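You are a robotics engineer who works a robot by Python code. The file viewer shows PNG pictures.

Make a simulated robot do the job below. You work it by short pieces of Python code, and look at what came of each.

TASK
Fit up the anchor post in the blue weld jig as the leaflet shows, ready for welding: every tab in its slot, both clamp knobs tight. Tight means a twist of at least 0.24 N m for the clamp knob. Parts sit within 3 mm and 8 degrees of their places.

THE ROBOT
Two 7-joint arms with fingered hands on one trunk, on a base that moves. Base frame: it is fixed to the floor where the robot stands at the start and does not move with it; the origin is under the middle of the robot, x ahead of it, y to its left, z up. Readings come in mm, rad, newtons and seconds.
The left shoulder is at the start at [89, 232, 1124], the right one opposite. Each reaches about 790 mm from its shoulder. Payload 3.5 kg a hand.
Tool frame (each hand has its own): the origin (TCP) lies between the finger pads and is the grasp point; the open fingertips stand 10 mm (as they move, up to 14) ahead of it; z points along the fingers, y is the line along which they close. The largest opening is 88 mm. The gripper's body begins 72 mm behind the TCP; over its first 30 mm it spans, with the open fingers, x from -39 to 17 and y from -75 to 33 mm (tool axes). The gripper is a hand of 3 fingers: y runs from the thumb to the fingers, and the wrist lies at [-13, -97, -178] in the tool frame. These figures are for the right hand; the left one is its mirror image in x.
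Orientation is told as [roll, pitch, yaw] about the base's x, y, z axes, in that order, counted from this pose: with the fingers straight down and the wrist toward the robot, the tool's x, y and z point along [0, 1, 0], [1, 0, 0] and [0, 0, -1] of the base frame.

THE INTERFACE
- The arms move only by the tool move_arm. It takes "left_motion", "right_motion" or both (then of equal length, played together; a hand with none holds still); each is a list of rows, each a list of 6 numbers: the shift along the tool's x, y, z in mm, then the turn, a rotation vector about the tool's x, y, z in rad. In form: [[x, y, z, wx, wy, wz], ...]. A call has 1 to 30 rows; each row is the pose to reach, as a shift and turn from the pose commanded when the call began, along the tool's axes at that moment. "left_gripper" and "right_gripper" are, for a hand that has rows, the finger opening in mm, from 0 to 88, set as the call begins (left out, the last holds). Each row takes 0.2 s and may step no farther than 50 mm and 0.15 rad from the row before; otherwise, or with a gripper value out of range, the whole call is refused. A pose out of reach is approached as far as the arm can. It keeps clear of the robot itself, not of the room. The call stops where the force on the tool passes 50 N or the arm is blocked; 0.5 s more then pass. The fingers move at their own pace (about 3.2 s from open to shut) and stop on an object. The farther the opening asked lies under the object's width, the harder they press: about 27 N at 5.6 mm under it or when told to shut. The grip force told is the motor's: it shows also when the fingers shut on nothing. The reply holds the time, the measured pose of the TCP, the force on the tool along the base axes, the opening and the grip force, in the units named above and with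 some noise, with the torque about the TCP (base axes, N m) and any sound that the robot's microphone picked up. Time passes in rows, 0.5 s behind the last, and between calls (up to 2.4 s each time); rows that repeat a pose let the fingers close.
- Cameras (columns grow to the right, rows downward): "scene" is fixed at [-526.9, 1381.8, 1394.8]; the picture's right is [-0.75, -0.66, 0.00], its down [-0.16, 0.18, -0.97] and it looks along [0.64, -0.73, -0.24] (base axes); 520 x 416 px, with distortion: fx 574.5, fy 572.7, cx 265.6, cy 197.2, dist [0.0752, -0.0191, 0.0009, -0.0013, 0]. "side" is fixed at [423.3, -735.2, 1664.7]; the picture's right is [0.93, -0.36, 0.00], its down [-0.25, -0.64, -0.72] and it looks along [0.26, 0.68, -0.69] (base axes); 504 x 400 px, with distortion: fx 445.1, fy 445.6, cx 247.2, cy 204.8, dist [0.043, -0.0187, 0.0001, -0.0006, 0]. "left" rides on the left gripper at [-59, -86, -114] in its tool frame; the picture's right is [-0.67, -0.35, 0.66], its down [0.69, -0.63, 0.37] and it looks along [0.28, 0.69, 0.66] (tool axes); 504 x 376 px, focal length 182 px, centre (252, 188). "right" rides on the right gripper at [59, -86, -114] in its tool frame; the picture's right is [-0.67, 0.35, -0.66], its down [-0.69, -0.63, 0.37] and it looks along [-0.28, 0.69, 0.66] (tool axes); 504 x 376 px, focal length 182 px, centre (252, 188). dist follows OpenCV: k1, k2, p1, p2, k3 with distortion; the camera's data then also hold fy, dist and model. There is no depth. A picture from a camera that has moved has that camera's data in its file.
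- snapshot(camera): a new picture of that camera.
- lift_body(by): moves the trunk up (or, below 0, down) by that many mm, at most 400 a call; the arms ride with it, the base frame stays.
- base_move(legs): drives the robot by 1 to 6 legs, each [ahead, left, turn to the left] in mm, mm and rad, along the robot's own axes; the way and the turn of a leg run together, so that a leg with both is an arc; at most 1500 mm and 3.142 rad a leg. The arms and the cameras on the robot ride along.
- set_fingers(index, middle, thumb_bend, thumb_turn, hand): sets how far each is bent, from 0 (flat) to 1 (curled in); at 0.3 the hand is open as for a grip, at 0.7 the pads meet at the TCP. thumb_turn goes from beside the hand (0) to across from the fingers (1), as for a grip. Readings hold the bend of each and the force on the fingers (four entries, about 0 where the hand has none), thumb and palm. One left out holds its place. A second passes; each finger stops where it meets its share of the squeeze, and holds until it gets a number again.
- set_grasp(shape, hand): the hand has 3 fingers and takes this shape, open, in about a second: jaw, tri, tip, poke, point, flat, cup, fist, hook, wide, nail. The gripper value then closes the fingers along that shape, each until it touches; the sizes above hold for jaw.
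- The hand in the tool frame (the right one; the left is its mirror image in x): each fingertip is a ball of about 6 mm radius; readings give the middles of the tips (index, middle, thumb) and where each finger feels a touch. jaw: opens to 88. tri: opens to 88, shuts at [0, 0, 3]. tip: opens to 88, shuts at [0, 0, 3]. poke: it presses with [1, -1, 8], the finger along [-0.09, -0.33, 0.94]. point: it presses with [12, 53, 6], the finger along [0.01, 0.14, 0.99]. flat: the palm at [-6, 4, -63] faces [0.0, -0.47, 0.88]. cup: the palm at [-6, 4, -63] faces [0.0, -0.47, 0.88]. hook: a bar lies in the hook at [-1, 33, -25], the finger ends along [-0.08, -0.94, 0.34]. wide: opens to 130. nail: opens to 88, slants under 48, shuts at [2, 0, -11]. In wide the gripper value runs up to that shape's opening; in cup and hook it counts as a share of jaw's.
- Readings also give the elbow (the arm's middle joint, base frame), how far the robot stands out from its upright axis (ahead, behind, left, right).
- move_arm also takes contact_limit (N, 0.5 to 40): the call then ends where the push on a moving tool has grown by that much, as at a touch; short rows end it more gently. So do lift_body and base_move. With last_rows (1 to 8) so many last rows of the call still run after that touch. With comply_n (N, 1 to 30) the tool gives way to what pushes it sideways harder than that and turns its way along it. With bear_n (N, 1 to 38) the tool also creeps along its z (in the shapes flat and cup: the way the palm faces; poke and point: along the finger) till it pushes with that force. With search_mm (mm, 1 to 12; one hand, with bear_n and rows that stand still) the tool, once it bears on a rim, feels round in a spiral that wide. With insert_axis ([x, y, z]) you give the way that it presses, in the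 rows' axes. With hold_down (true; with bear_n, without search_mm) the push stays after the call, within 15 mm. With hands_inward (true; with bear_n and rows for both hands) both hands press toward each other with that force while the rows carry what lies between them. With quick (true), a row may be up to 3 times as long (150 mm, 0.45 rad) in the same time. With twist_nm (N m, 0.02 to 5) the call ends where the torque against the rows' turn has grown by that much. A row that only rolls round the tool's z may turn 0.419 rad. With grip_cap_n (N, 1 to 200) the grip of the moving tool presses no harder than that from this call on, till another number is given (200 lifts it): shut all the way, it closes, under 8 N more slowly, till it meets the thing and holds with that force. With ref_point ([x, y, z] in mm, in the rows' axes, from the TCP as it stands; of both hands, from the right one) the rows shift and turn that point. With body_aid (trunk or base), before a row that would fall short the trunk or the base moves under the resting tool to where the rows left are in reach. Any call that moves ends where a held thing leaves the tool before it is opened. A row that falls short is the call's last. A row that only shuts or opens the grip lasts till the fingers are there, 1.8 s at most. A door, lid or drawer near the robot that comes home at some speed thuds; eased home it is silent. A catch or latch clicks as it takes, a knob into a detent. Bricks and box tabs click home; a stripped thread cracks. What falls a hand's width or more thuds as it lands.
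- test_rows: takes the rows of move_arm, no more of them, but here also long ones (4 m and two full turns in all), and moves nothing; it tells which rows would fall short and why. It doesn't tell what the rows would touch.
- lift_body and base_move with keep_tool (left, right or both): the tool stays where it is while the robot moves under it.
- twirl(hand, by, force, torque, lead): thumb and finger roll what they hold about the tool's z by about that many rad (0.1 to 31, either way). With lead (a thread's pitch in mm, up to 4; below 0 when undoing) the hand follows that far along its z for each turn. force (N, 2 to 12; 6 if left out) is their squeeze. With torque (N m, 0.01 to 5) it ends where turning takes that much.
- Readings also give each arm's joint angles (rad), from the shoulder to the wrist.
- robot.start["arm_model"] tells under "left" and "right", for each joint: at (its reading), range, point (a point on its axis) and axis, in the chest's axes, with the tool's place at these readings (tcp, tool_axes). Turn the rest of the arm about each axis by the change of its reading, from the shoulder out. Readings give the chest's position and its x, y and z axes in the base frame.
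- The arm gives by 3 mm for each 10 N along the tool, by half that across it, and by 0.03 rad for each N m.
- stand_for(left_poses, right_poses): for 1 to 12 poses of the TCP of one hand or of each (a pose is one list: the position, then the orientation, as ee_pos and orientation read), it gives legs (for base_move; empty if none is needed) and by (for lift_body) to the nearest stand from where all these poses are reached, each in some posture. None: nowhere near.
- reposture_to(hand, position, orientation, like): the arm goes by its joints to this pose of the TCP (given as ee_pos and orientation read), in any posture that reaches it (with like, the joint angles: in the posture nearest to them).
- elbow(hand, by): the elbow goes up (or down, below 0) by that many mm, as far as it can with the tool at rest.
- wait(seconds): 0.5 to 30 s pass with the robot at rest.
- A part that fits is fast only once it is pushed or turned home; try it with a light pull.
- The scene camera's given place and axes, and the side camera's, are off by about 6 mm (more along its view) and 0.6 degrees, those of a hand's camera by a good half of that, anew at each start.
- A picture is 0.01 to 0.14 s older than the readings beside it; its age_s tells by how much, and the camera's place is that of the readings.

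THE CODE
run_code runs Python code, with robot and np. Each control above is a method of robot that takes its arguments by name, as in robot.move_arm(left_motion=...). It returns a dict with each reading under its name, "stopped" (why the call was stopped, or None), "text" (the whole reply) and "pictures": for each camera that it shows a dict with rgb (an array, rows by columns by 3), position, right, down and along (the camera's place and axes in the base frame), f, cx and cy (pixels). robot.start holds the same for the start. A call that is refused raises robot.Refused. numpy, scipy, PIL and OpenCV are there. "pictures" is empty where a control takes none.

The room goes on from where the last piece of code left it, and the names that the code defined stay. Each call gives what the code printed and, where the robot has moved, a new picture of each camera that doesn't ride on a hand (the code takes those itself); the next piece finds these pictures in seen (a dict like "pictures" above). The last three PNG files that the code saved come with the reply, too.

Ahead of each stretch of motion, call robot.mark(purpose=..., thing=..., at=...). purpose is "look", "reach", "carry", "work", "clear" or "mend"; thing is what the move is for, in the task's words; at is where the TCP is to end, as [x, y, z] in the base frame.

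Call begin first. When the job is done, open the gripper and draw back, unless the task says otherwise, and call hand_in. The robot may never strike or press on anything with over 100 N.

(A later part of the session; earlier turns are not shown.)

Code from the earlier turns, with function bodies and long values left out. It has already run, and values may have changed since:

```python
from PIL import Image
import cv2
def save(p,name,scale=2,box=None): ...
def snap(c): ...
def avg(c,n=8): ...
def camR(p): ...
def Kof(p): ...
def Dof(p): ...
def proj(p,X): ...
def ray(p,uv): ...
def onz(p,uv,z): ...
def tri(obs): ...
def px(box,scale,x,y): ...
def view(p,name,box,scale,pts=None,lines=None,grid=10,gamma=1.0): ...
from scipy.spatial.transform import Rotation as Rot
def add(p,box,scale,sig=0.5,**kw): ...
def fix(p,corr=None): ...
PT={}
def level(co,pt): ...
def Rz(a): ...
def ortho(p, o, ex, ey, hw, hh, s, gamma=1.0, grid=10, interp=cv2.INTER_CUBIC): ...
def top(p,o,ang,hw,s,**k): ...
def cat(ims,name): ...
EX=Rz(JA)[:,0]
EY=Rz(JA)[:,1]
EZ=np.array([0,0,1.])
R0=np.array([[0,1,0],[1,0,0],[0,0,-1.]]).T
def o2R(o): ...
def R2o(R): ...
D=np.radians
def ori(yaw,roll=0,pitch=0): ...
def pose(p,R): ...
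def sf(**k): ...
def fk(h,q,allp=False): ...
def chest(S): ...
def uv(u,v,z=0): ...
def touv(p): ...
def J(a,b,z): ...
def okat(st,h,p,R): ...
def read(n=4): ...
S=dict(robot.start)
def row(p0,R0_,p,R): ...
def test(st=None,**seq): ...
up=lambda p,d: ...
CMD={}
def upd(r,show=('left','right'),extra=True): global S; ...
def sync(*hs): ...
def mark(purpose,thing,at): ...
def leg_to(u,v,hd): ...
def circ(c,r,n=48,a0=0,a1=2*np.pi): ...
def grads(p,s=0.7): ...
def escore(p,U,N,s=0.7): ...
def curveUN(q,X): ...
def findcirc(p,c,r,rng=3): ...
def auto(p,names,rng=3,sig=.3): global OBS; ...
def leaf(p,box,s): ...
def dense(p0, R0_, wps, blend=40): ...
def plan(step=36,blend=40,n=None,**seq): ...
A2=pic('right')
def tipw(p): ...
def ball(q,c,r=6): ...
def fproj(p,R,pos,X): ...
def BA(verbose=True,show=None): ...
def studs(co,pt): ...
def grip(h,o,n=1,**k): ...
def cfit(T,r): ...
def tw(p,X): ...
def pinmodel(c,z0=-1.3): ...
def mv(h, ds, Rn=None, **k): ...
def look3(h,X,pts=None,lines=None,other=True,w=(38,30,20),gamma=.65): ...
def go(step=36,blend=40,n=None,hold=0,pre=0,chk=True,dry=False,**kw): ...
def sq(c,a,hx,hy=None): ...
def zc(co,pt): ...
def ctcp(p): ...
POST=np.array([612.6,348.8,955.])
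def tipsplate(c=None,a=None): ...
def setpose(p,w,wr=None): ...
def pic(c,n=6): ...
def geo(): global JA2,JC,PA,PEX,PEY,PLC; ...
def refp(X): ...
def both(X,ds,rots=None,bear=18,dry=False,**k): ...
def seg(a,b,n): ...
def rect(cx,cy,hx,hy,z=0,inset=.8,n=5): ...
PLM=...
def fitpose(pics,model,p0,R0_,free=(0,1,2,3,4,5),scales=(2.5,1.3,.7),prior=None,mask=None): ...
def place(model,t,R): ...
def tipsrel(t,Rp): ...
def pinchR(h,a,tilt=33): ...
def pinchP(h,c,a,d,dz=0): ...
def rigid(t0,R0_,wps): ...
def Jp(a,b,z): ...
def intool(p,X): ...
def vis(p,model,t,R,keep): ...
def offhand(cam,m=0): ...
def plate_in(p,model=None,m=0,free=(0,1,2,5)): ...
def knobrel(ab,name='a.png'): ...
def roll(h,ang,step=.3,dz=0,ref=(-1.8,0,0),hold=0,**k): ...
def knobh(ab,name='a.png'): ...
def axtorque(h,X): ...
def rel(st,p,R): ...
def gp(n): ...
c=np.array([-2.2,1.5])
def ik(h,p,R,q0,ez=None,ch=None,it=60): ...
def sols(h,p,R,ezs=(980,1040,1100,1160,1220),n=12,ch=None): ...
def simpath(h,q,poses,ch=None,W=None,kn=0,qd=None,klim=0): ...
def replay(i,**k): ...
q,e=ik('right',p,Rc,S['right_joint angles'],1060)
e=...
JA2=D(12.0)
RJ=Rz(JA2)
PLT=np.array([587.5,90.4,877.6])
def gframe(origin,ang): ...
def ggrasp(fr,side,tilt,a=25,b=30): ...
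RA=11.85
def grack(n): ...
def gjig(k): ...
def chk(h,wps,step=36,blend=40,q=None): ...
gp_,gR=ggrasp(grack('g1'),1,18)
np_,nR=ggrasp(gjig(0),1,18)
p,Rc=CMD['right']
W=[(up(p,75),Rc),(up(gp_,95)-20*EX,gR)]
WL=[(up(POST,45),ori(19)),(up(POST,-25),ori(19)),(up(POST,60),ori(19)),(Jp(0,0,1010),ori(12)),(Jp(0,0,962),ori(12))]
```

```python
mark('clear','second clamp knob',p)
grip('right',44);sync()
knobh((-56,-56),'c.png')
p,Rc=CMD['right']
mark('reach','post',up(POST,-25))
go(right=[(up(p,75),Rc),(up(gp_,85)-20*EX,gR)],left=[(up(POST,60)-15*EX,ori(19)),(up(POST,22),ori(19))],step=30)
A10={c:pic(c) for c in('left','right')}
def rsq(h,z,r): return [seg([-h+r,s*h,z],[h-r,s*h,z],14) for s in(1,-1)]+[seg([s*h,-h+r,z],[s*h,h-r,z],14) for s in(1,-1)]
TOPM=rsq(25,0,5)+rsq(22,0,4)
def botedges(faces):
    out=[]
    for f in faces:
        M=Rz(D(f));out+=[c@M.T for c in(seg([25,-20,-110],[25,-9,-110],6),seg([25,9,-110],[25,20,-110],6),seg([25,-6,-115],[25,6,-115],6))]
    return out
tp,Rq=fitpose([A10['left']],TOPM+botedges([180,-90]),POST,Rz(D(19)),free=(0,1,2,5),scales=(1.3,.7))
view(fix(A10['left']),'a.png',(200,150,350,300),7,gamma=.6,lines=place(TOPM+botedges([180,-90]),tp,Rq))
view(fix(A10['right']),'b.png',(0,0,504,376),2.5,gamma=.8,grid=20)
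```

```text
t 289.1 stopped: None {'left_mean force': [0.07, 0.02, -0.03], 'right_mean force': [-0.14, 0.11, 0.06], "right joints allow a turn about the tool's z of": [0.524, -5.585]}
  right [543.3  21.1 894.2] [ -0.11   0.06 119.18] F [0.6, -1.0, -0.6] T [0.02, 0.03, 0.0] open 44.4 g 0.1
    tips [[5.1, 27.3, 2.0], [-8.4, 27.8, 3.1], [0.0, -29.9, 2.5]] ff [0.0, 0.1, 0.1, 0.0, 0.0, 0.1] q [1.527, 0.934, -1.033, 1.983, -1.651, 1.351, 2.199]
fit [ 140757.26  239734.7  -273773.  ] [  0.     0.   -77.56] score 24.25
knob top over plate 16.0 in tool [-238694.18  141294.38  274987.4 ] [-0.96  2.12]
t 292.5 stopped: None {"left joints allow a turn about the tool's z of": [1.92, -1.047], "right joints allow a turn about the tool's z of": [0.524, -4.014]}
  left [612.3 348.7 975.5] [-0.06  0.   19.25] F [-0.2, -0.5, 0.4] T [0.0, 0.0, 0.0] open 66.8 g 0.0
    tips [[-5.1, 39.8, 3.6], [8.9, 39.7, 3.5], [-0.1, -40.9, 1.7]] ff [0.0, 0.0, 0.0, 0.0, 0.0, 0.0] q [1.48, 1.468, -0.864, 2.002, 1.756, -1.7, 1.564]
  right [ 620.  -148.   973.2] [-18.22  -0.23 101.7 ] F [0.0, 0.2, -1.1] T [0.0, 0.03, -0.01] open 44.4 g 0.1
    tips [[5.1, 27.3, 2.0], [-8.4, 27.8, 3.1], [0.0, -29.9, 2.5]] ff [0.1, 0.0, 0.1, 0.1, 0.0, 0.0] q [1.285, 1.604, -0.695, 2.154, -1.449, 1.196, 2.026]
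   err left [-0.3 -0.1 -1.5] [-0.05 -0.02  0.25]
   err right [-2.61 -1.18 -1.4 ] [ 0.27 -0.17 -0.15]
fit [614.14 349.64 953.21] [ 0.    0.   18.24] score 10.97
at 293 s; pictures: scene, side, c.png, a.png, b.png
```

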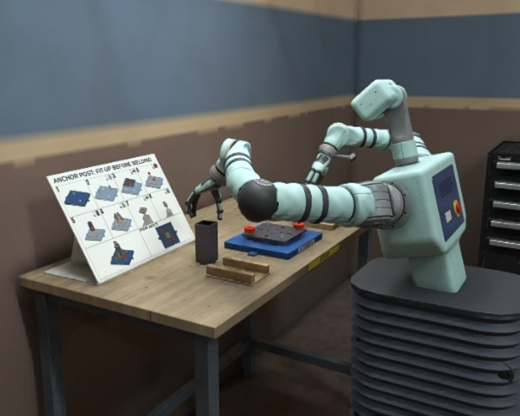

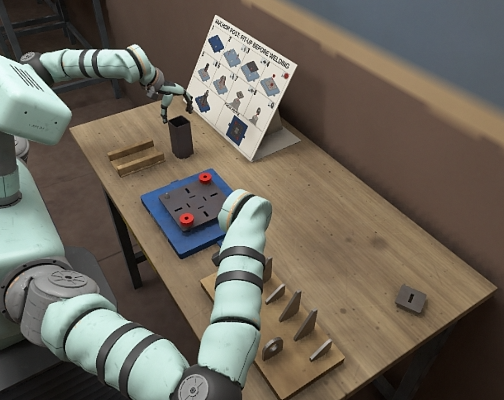

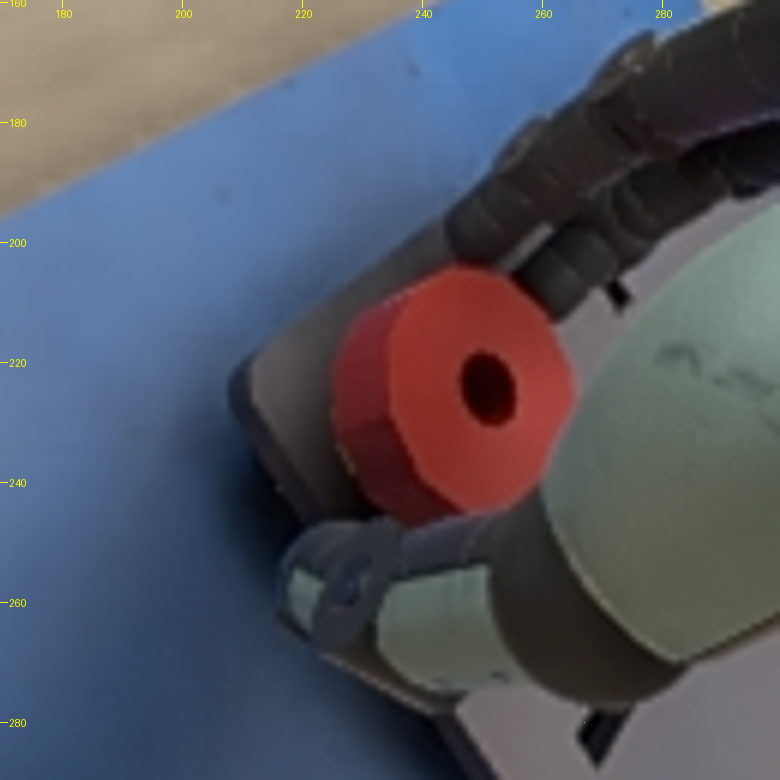

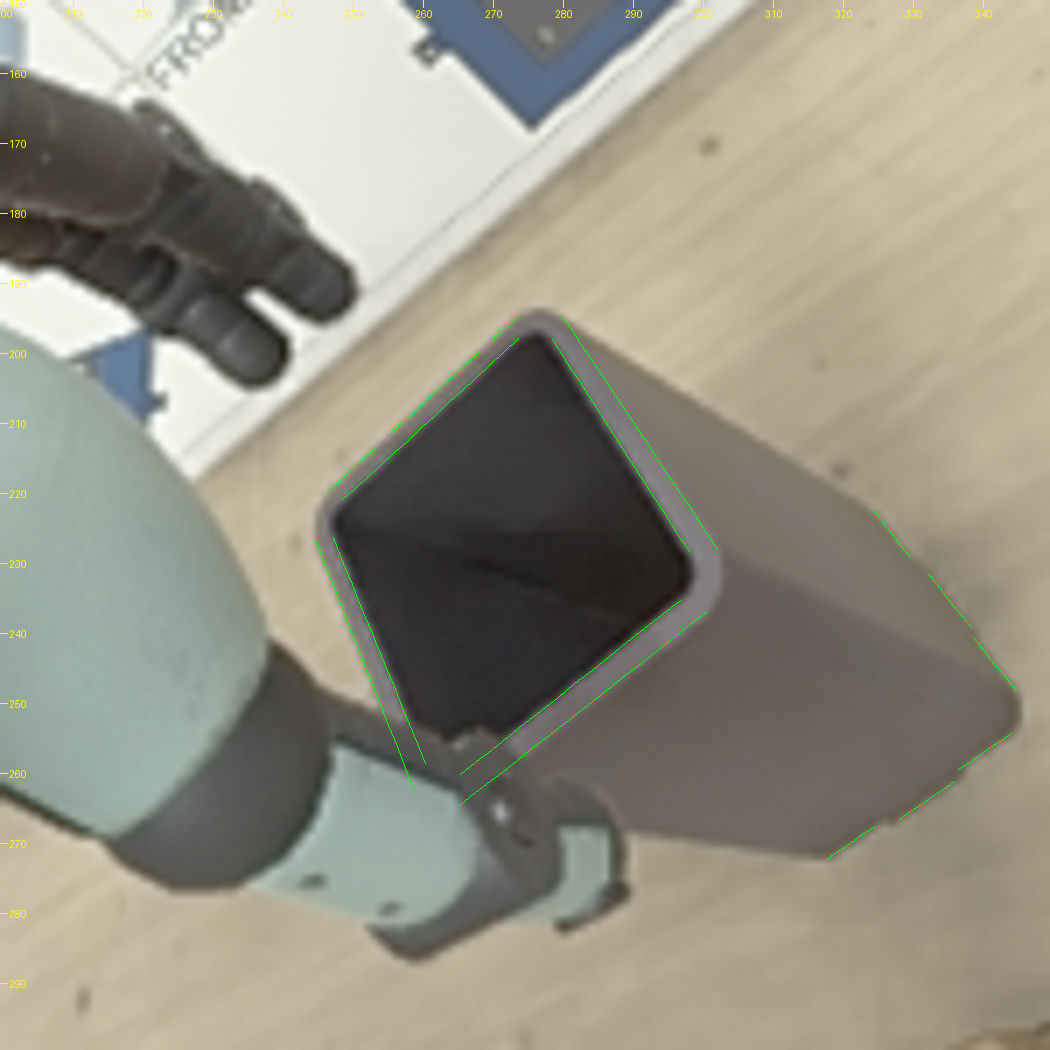

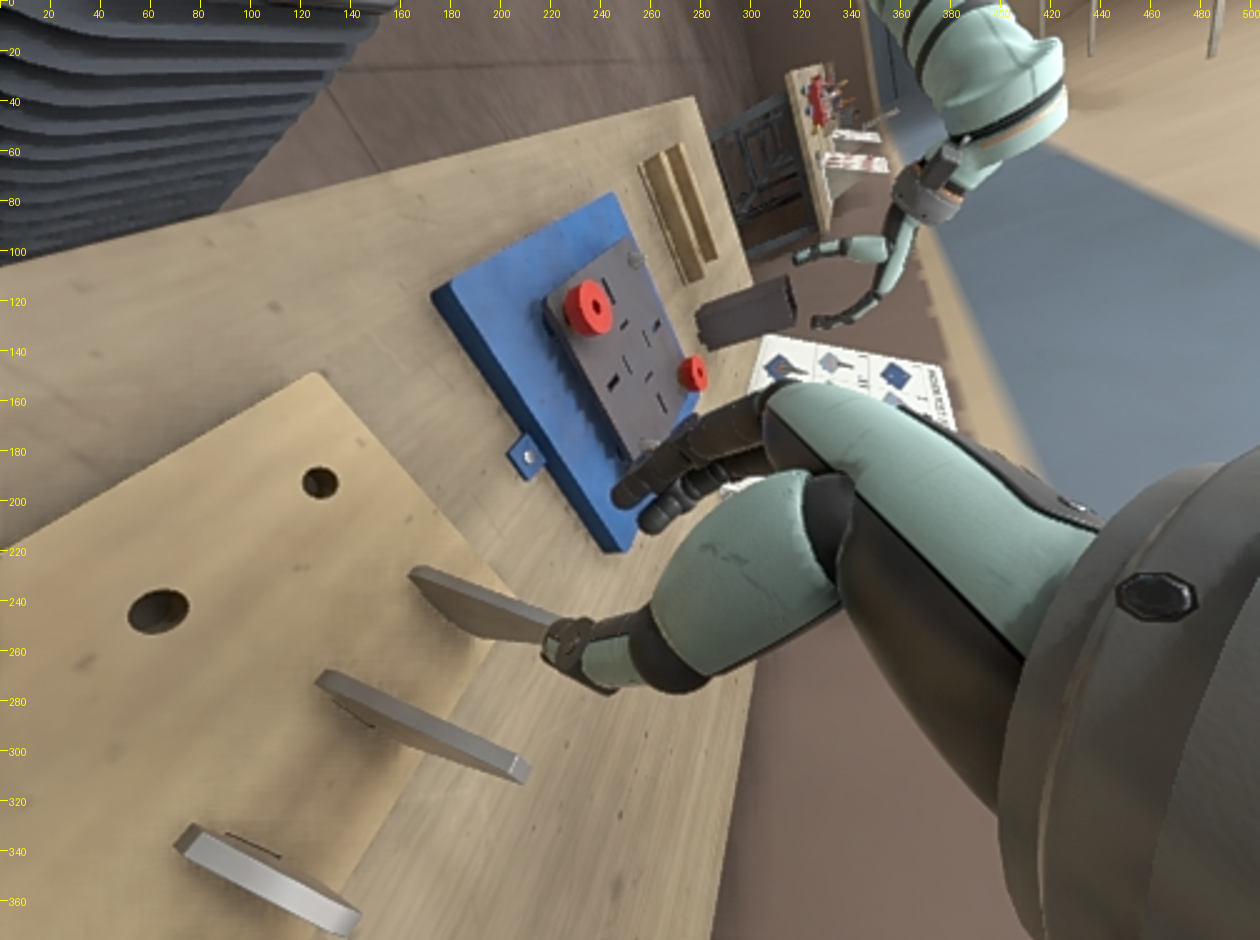

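```python
R=ori(18.6);tgt=np.array([613.3,349.2,929])-R@[1.3,-.4,0]
mark('reach','post',tgt)
go(left=[(tgt,R)],n=5)
grip('left',35,grip_cap_n=200);sync('left')
B=pic('left')
def silh(p,t,Rq,z0,z1,h=25,r=5):
    # the two vertical silhouette lines of the rounded tube
    c=Rq.T@(fix(p)['position']-t);pts=np.concatenate([circ([a*(h-r),b*(h-r),0],r,90) for a in(1,-1) for b in(1,-1)])
    d=pts[:,:2]-c[:2];an=np.arctan2(-c[0]*d[:,1]+c[1]*d[:,0],-(d@c[:2]));return [seg([*pts[i,:2],z0],[*pts[i,:2],z1],20) for i in(an.argmin(),an.argmax())]
view(fix(B),'a.png',(180,140,350,300),6,gamma=.6,lines=place(TOPM+botedges([180,-90])+silh(B,POST,Rz(D(18.6)),0,-110),np.array([613.3,349.2,955]),Rz(D(18.6))))
```

```text
t 293.9 stopped: None {"left joints allow a turn about the tool's z of": [1.92, -1.047]}
  left [613.3 347.8 929.4] [ 0.    0.   18.22] F [-0.2, 0.5, 0.1] T [-0.04, 0.0, 0.01] open 66.8 g 0.1
    tips [[-5.1, 39.8, 3.6], [8.9, 39.7, 3.5], [-0.1, -40.9, 1.7]] ff [0.0, 0.0, 0.0, 0.0, 0.0, 0.0] q [1.368, 1.454, -0.881, 2.035, 1.616, -1.592, 1.552]
   err left [-0.79 -0.3   0.4 ] [-0.   -0.   -0.38]
t 295.2 stopped: None {'left_mean force': [0.25, 0.14, 0.04], 'left_touch': [[-3.9, 26.2, 3.2], [9.0, 26.4, 2.6], [-0.9, -23.6, 3.1]], 'right_mean force': [0.16, -0.06, 0.05], "left joints allow a turn about the tool's z of": [1.92, -1.047]}
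  left [613.5 348.1 929.5] [ 0.    0.   18.22] F [0.7, 0.2, 1.2] T [-0.03, 0.04, -0.03] open 39.4 g 26.1
    tips [[-4.3, 28.8, 3.1], [9.1, 29.1, 3.5], [-0.7, -28.4, 3.3]] ff [17.1, 9.3, 0.0, 0.0, 25.6, 0.0] q [1.37, 1.454, -0.88, 2.035, 1.618, -1.592, 1.552]
at 295 s; pictures: scene, side, a.png
```

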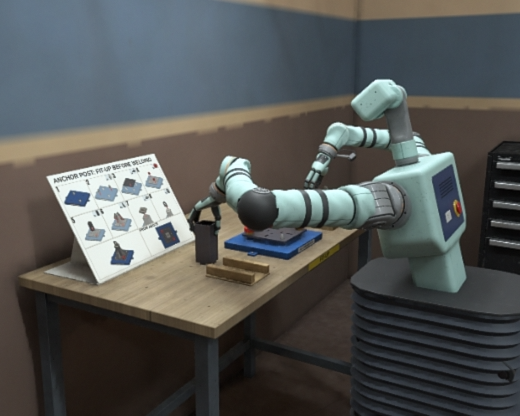

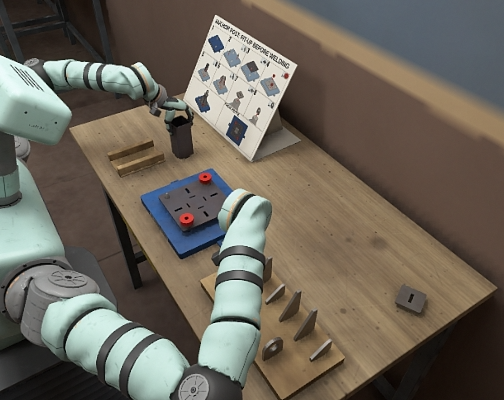

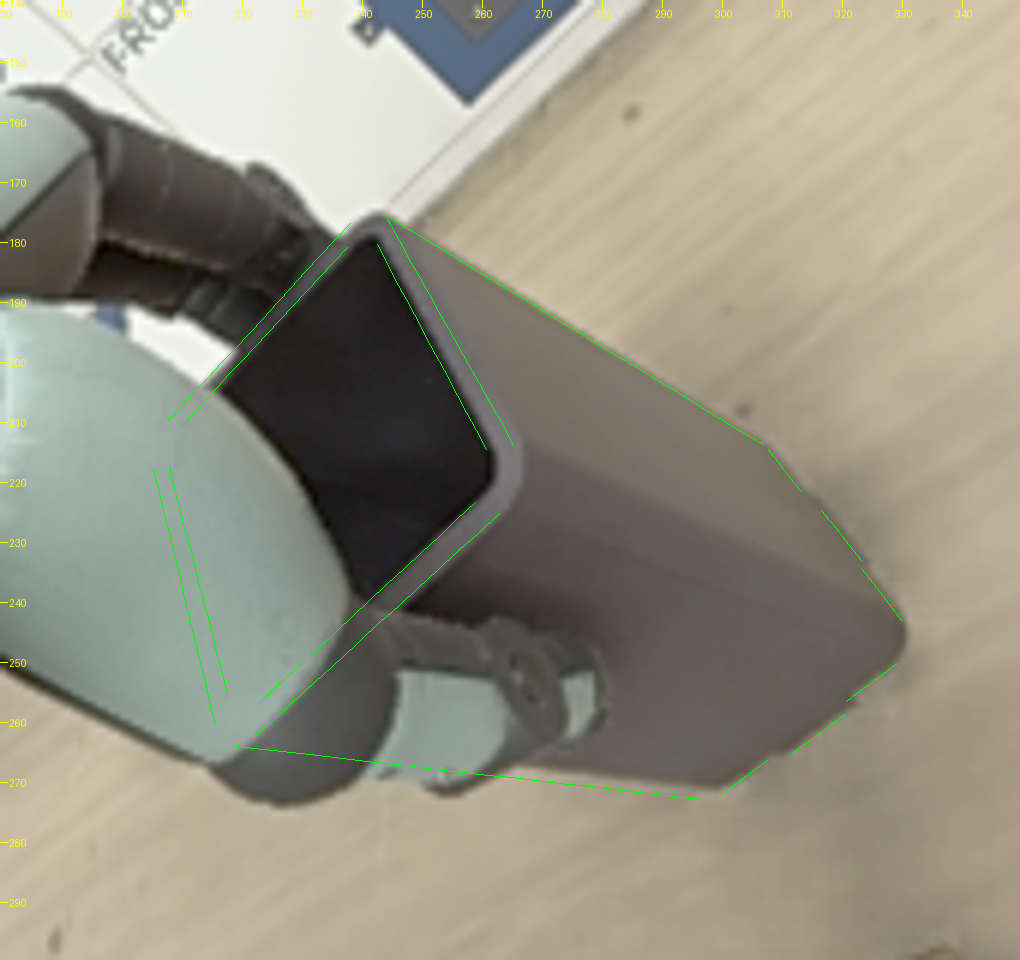

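```python
def postmodel(p,t,Rq):
    s=silh(p,t,Rq,0,-108);s=sorted(s,key=lambda c:c[0,1])
    return [seg([-20,-25,0],[20,-25,0],14),seg([-18,-22,0],[18,-22,0],14),seg([-22,-18,0],[-22,0,0],8),seg([22,-18,0],[22,12,0],10),s[0],s[1][9:]]+botedges([180,-90])*2
tp,Rq=fitpose([B],postmodel(B,POST,Rz(D(18.6))),np.array([613.3,349.2,955]),Rz(D(18.6)),scales=(1.3,.7))
PIN=(intool(B,tp),B['R'].T@Rq);print(PIN[0],np.degrees(Rot.from_matrix(R0@PIN[1]).as_rotvec()))
p,Rc=CMD['left'];R=ori(12);tgt=np.r_[PLT[:2],973]-R@[1,1,0]
mark('carry','post',np.r_[tgt[:2],962])
go(left=[(up(p,85),Rc),(up(tgt,40),R),(tgt,R)],step=26,blend=30,hold=2)
def postrel():
    global PIN
    B=pic('left');q=fix(B);t0=ctcp(B)+B['R']@PIN[0];Rq=B['R']@PIN[1]
    md=postmodel(B,t0,Rq);tp,Rq=fitpose([B],md,t0,Rq,scales=(1.3,.7));PIN=(intool(B,tp),B['R'].T@Rq)
    hull=cv2.convexHull(proj(q,np.concatenate(place(rsq(25,0,0)+rsq(25,-115,0),tp,Rq))).astype(np.float32));oh=offhand('left')
    pm=vis(B,PLM[4:],PLT,RJ,lambda u:oh(u) and cv2.pointPolygonTest(hull,(float(u[0]),float(u[1])),True)<-1.5)
    t,Rp=fitpose([B],pm,PLT,RJ,free=(0,1,2,5))
    off=Rp.T@(tp+Rq@[0,0,-115]-t);rv=np.degrees(Rot.from_matrix(Rp.T@Rq).as_rotvec());print('tab ends rel. plate',off,'turn',rv)
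    view(q,'a.png',(230,160,400,320),6,gamma=.6,lines=place(md,tp,Rq)+place(pm,t,Rp));view(q,'b.png',(275,195,365,295),10,gamma=.6)
    return off,rv
off,rv=postrel()
B2=pic('scene');Br=pic('right');L=[sq(PLT,JA2,25)]
view(fix(B2),'/tmp/1.jpg',(250,180,300,245),11,gamma=.7,lines=L);view(fix(Br),'/tmp/2.jpg',(235,95,330,175),9,gamma=.6,lines=L);cat([Image.open('/tmp/1.jpg'),Image.open('/tmp/2.jpg')],'c.png')
```

```text
fit [614.65 349.64 953.16] [-0.33  0.17 18.53] score 10.32
[  2.08   1.04 -23.63] [-0.33  0.17  0.31]
t 299.6 stopped: None {'left_mean force': [-0.04, -0.07, -5.03], 'left_touch': [[-4.1, 24.0, 2.8], [8.9, 25.6, 3.0], [-0.3, -26.0, 2.9]], 'right_mean force': [0.01, -0.44, -0.2], "left joints allow a turn about the tool's z of": [2.443, -1.222]}
  left [588.7  88.4 972.6] [ 0.    0.   12.32] F [-0.2, 0.9, -5.2] T [-0.04, -0.01, 0.0] open 39.0 g 20.1
    tips [[-4.7, 27.1, 3.6], [9.1, 28.1, 3.3], [0.2, -28.9, 3.7]] ff [13.0, 6.4, 0.0, 0.0, 19.4, 0.0] q [1.944, 0.866, -1.203, 2.114, 1.897, -2.046, 2.344]
   err left [ 1.97 -0.81 -0.4 ] [0.   0.   0.32]
fit [587.92  90.54 995.75] [-0.42  0.   12.5 ] score 10.31
fit [586.71  90.69 876.94] [ 0.    0.   12.01] score 17.29
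tab ends rel. plate [ 1.16 -1.24  3.81] turn [-0.42 -0.    0.48]
at 300 s; pictures: scene, side, a.png, b.png, c.png
```

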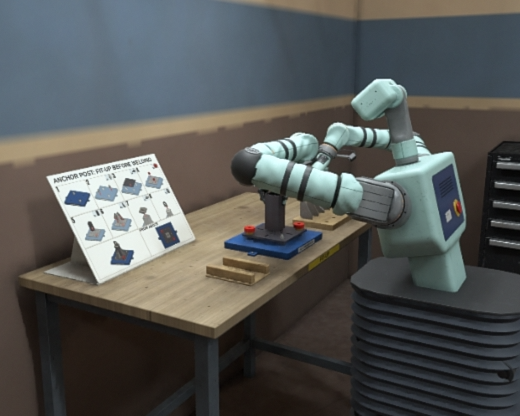

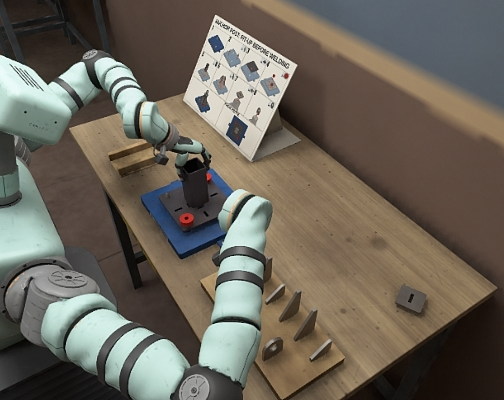

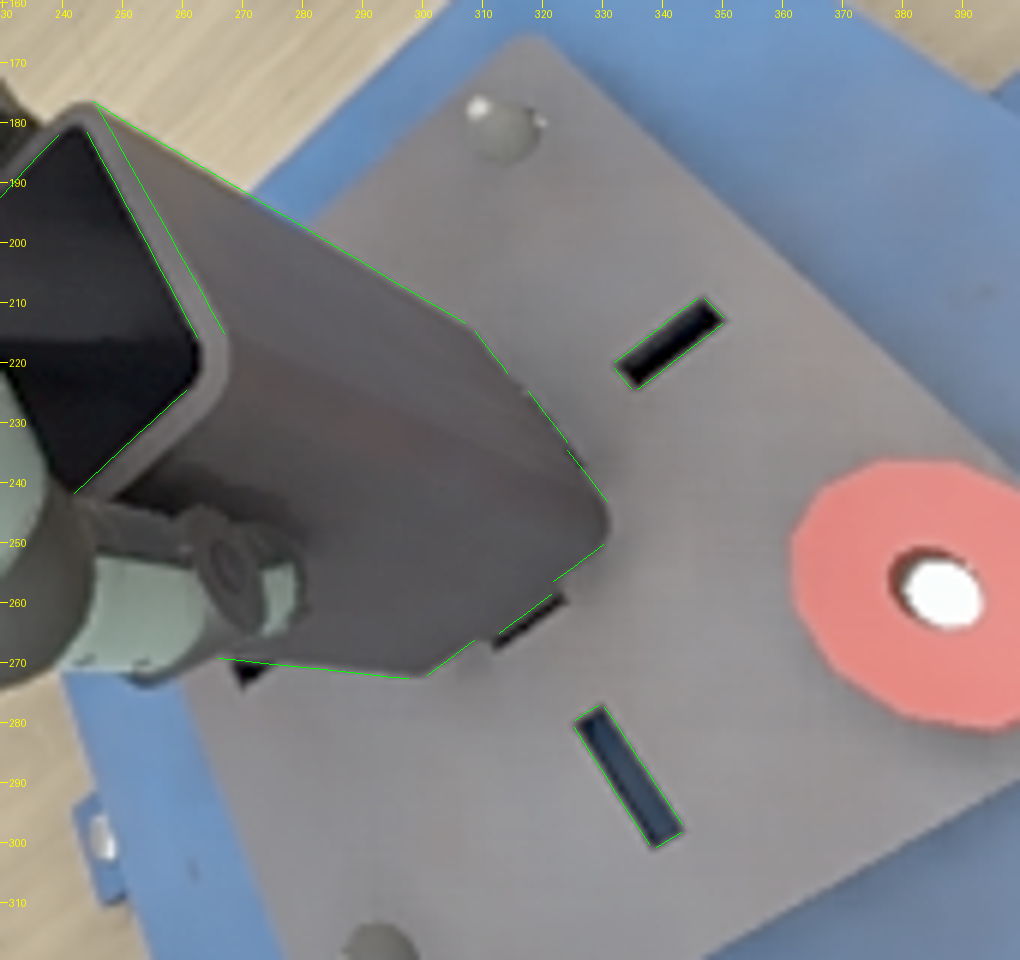

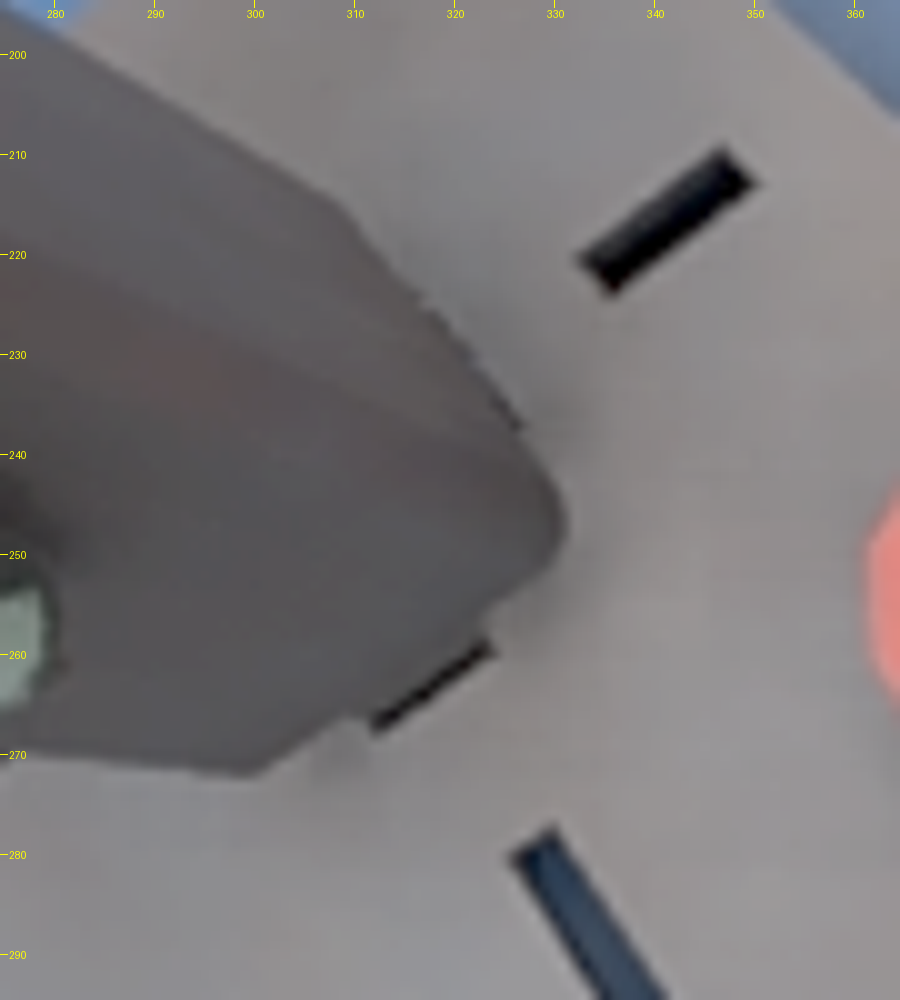

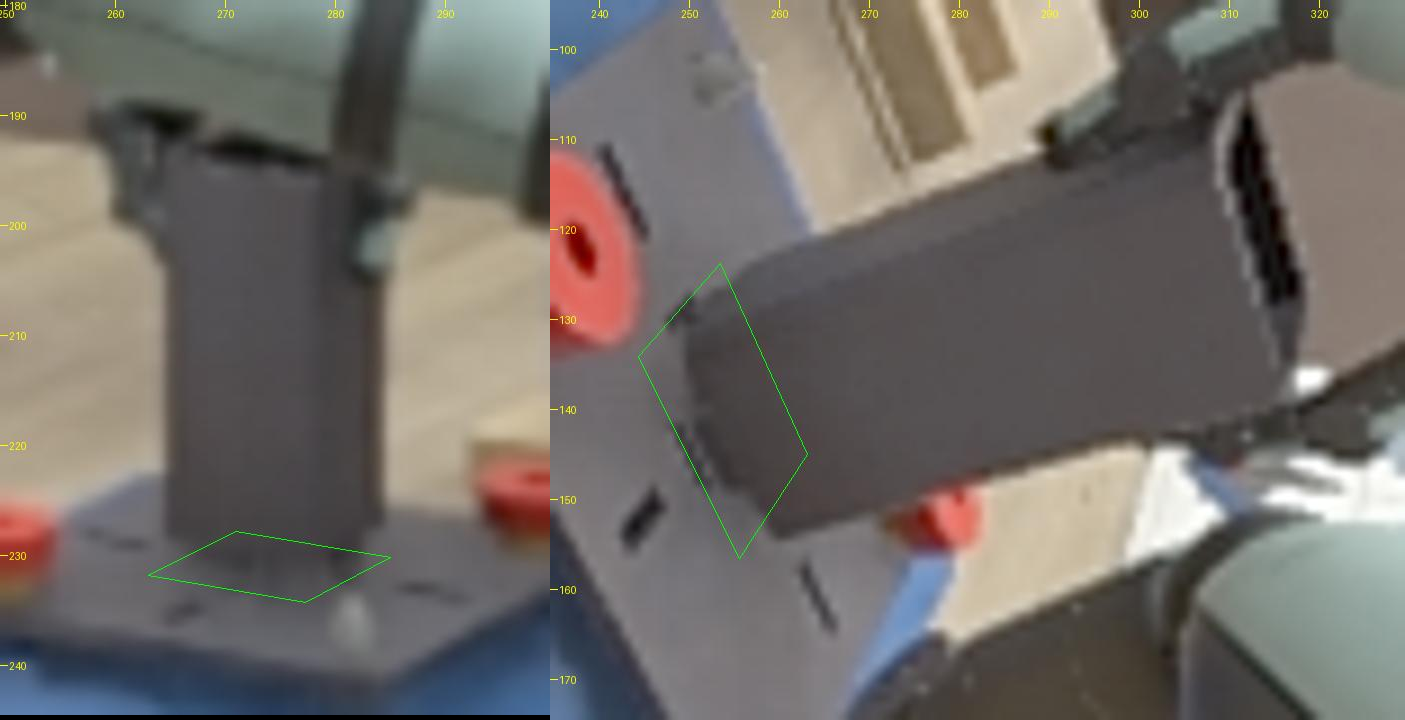

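```python
d=RJ@[-.7,1.3,0];Rn=Rz(D(-.4))@CMD['left'][1]
r=mv('left',[d*.7+[0,0,-.7]]+[d+[0,0,-z] for z in(1.8,3,4.2,5.5,7,8.5,10,11.5,13)],Rn=Rn,contact_limit=4)
off,rv=postrel()
```

```text
t 302.2 stopped: stopped in row 10 (left hand): the force on the tool changed by as much as was asked; the commanded pose now lies on the row's line, as far along as the tool got {'left_touch': [[-5.1, 25.3, 2.9], [10.2, 25.4, 2.7], [-0.8, -24.5, 3.1]], "left joints allow a turn about the tool's z of": [2.443, -1.222], 'stopped in row 10 (left hand)': "the force on the tool changed by as much as was asked; the commanded pose now lies on the row's line, as far along as the tool got"}
  left [586.3  88.8 962.6] [ 0.    0.   11.92] F [-0.3, -0.2, -3.1] T [-0.02, 0.02, -0.02] open 39.5 g 20.6
    tips [[-5.2, 27.1, 3.1], [10.1, 28.1, 3.3], [0.2, -28.9, 3.7]] ff [13.8, 6.6, 0.0, 0.0, 19.9, 0.1] q [1.92, 0.866, -1.21, 2.129, 1.868, -2.033, 2.34]
fit [585.41  91.11 985.71] [-0.17 -0.21 12.27] score 10.44
fit [585.51  90.35 876.92] [ 0.    0.   12.09] score 17.13
tab ends rel. plate [ 0.5   0.43 -6.21] turn [-0.17 -0.21  0.18]
at 302 s; pictures: scene, side, a.png, b.png
```

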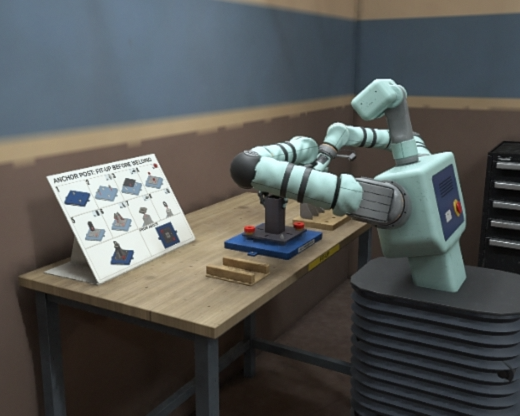

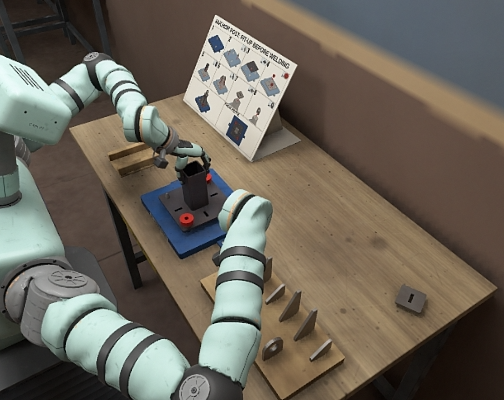

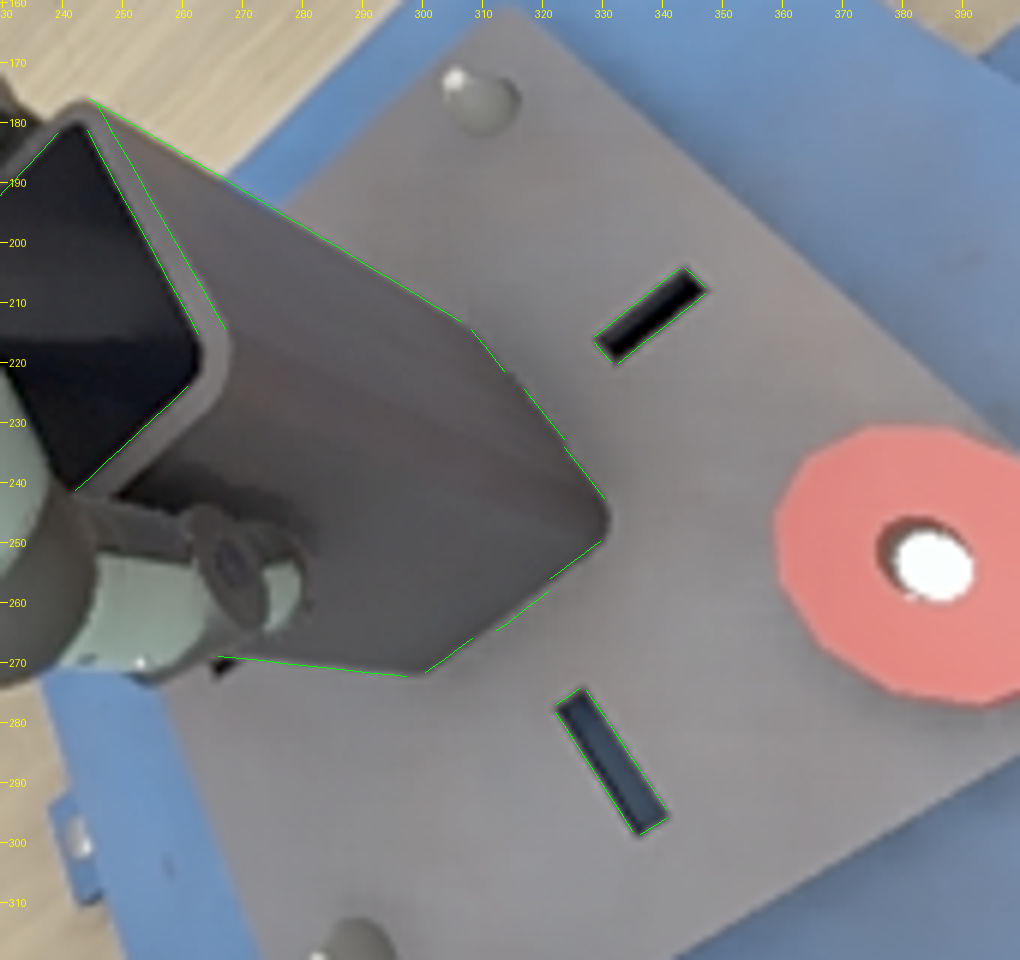

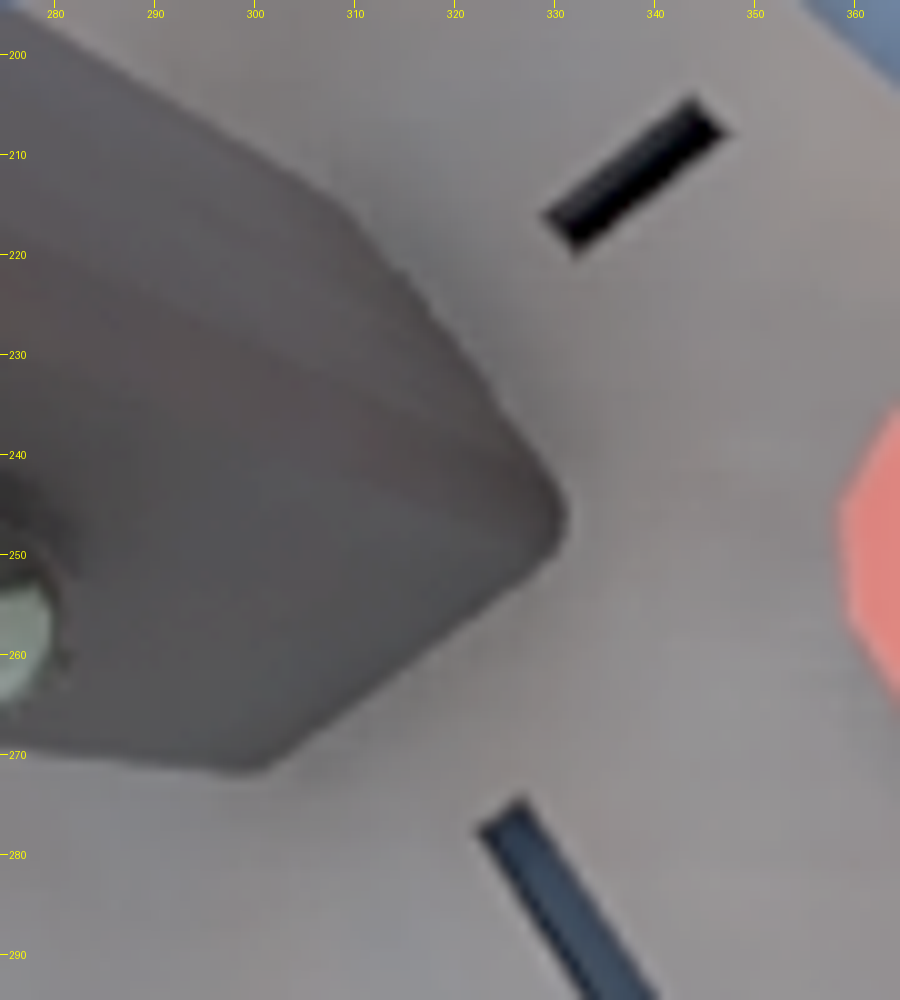

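```python
mark('work','post',S['left_ee_pos'])
r=mv('left',[[0,0,0]]*4,bear_n=10)
mark('clear','post',uv(545,185,960))
grip('left',70);sync()
p,Rc=CMD['left']
W=[(up(p,70),Rc),(uv(565,110,1030),ori(-25)),(uv(545,185,960),ori(-58))]
chk('left',W)
go(left=W,step=34,blend=30)
BL=pic('left');Br=pic('right');B2=pic('scene')
L=place(rsq(25,110,3)+rsq(25,0,3),PLT,RJ)
view(fix(BL),'a.png',(0,0,504,376),2.5,gamma=.7,grid=20,lines=L)
view(fix(B2),'/tmp/1.jpg',(250,180,300,245),11,gamma=.7,lines=L);view(fix(Br),'/tmp/2.jpg',(235,95,330,175),9,gamma=.6,lines=L);cat([Image.open('/tmp/1.jpg'),Image.open('/tmp/2.jpg')],'c.png')
```

```text
t 303.3 stopped: None {'left_mean force': [1.32, 0.1, 2.91], 'left_touch': [[-5.2, 25.0, 3.3], [9.2, 24.7, 2.5], [-1.7, -25.1, 2.9]], 'right_mean force': [-0.03, -0.1, -0.09], "left joints allow a turn about the tool's z of": [2.443, -1.222]}
  left [586.4  90.9 962.2] [ 0.   -0.06 11.97] F [1.5, -0.1, 5.1] T [-0.06, 0.06, 0.02] open 39.9 g 25.7
    tips [[-5.8, 28.6, 3.0], [8.3, 27.8, 2.4], [-0.6, -28.1, 3.3]] ff [17.4, 8.7, 0.1, 0.0, 24.9, 0.0] q [1.915, 0.869, -1.21, 2.131, 1.859, -2.03, 2.339]
t 305.7 stopped: None {'left_mean force': [0.23, -0.04, -0.72], 'right_mean force': [0.01, 0.06, -0.12], "left joints allow a turn about the tool's z of": [2.443, -1.222]}
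  left [586.6  90.4 962.4] [ 0.    0.   11.92] F [-0.2, 1.0, 0.4] T [0.0, -0.01, 0.0] open 71.5 g 0.0
    tips [[-5.1, 41.2, 3.9], [8.9, 40.9, 2.5], [-0.1, -41.4, 3.3]] ff [0.1, 0.1, 0.0, 0.1, 0.0, 0.1] q [1.918, 0.867, -1.211, 2.129, 1.862, -2.028, 2.337]
left 14 rows; elbow z min 1044.0 end [ 314.  456. 1044.] q [ 0.77  1.5  -0.11  2.11  2.44 -1.55  0.06] err 0.0
t 309.8 stopped: None {"left joints allow a turn about the tool's z of": [0.698, -1.92]}
  left [496.9 291.8 956.1] [  0.23  -0.11 -58.04] F [0.0, 0.6, 0.2] T [0.05, 0.02, 0.0] open 71.0 g 0.0
    tips [[-5.1, 41.2, 3.9], [8.9, 40.9, 2.5], [0.0, -40.6, 3.1]] ff [0.0, 0.0, 0.0, 0.0, 0.1, 0.0] q [0.766, 1.48, -0.108, 2.115, 2.412, -1.555, 0.065]
   err left [ 1.76 -1.61 -3.9 ] [ 0.02 -0.26 -0.04]
at 310 s; pictures: scene, side, a.png, c.png
```

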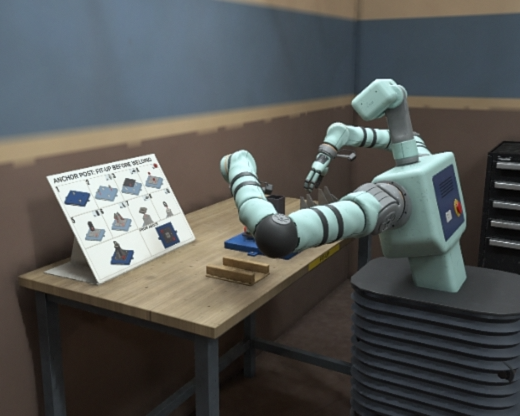

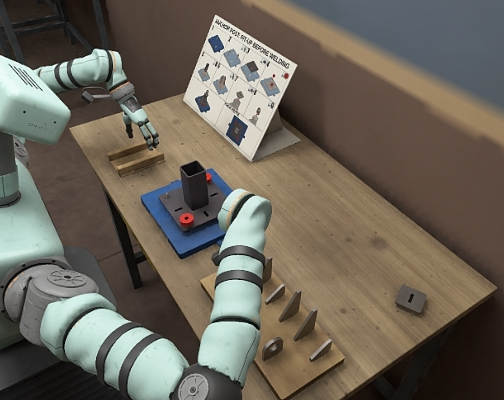

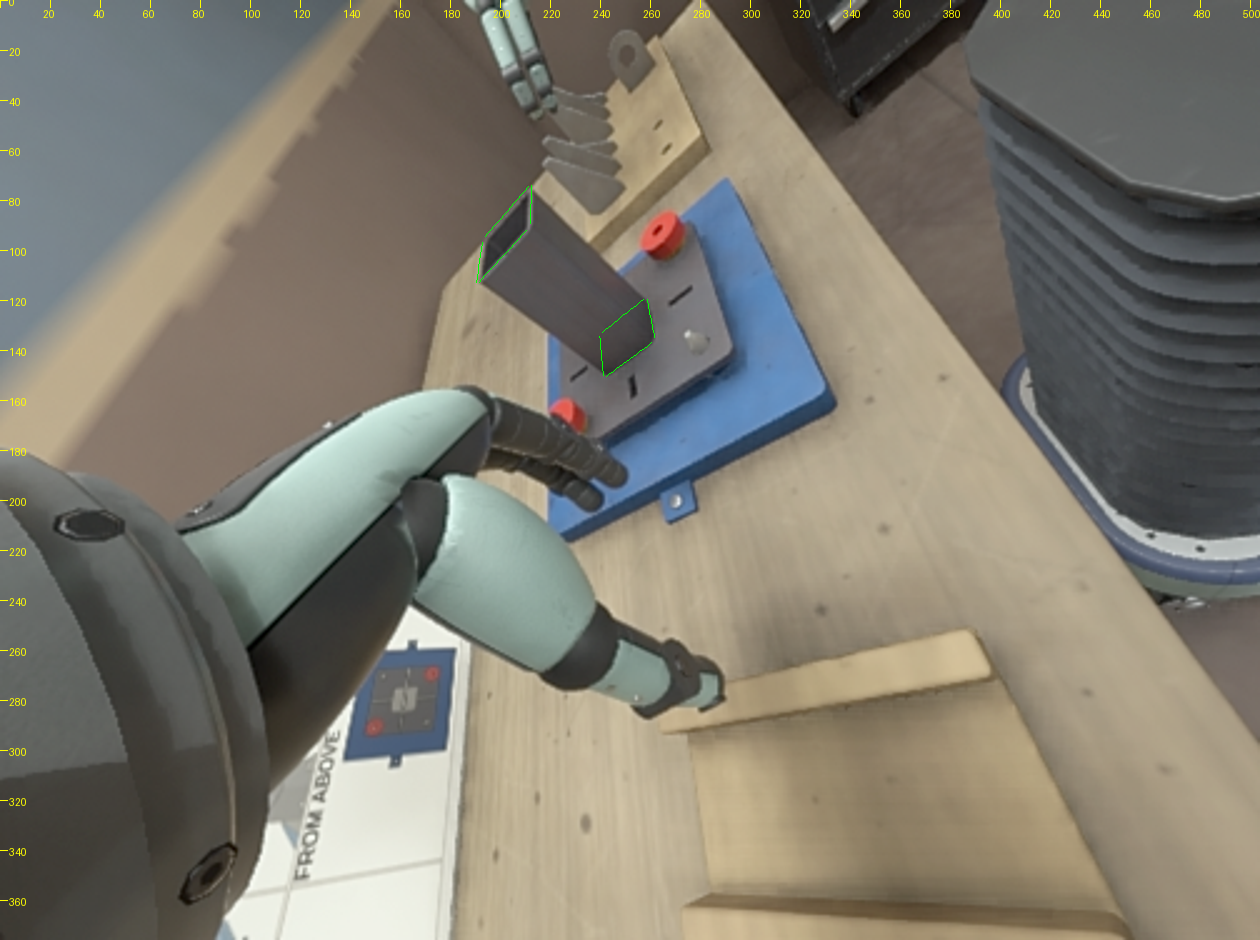

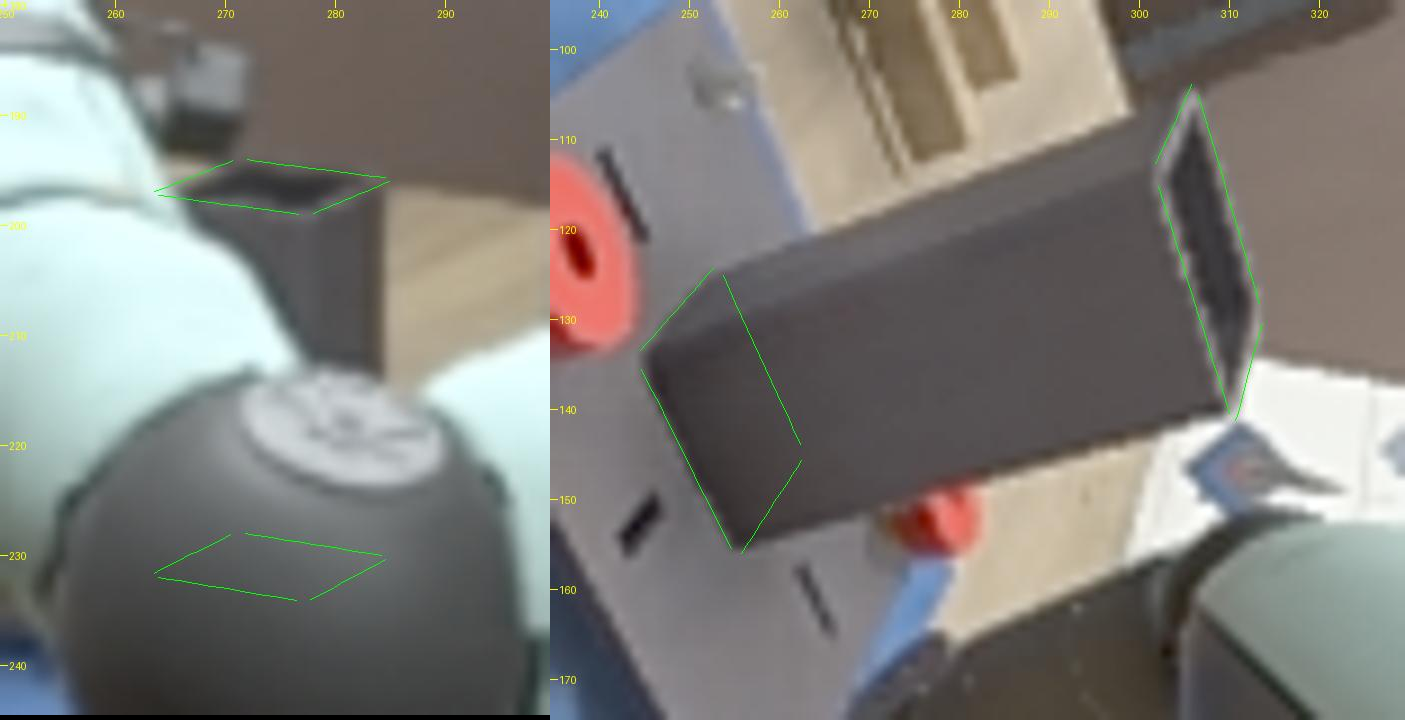

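```python
for n in('g1','g2','g3','g4','g5','g6'): print(n,touv(PT[n]))
cat([ortho(fix(A2),grack(n)[0]+3*EY-20*EX+35*EZ,EX,EZ,40,50,8,gamma=.7,grid=5) for n in('g4','g5')],'a.png')
```

```text
g1 [ 618.96 -272.07  934.83]
g2 [ 619.51 -321.93  934.8 ]
g3 [ 619.69 -371.57  896.66]
g4 [ 620.27 -421.95  934.92]
g5 [ 619.75 -471.99  934.82]
g6 [ 620.72 -520.97  896.62]
at 310 s; pictures: a.png
```

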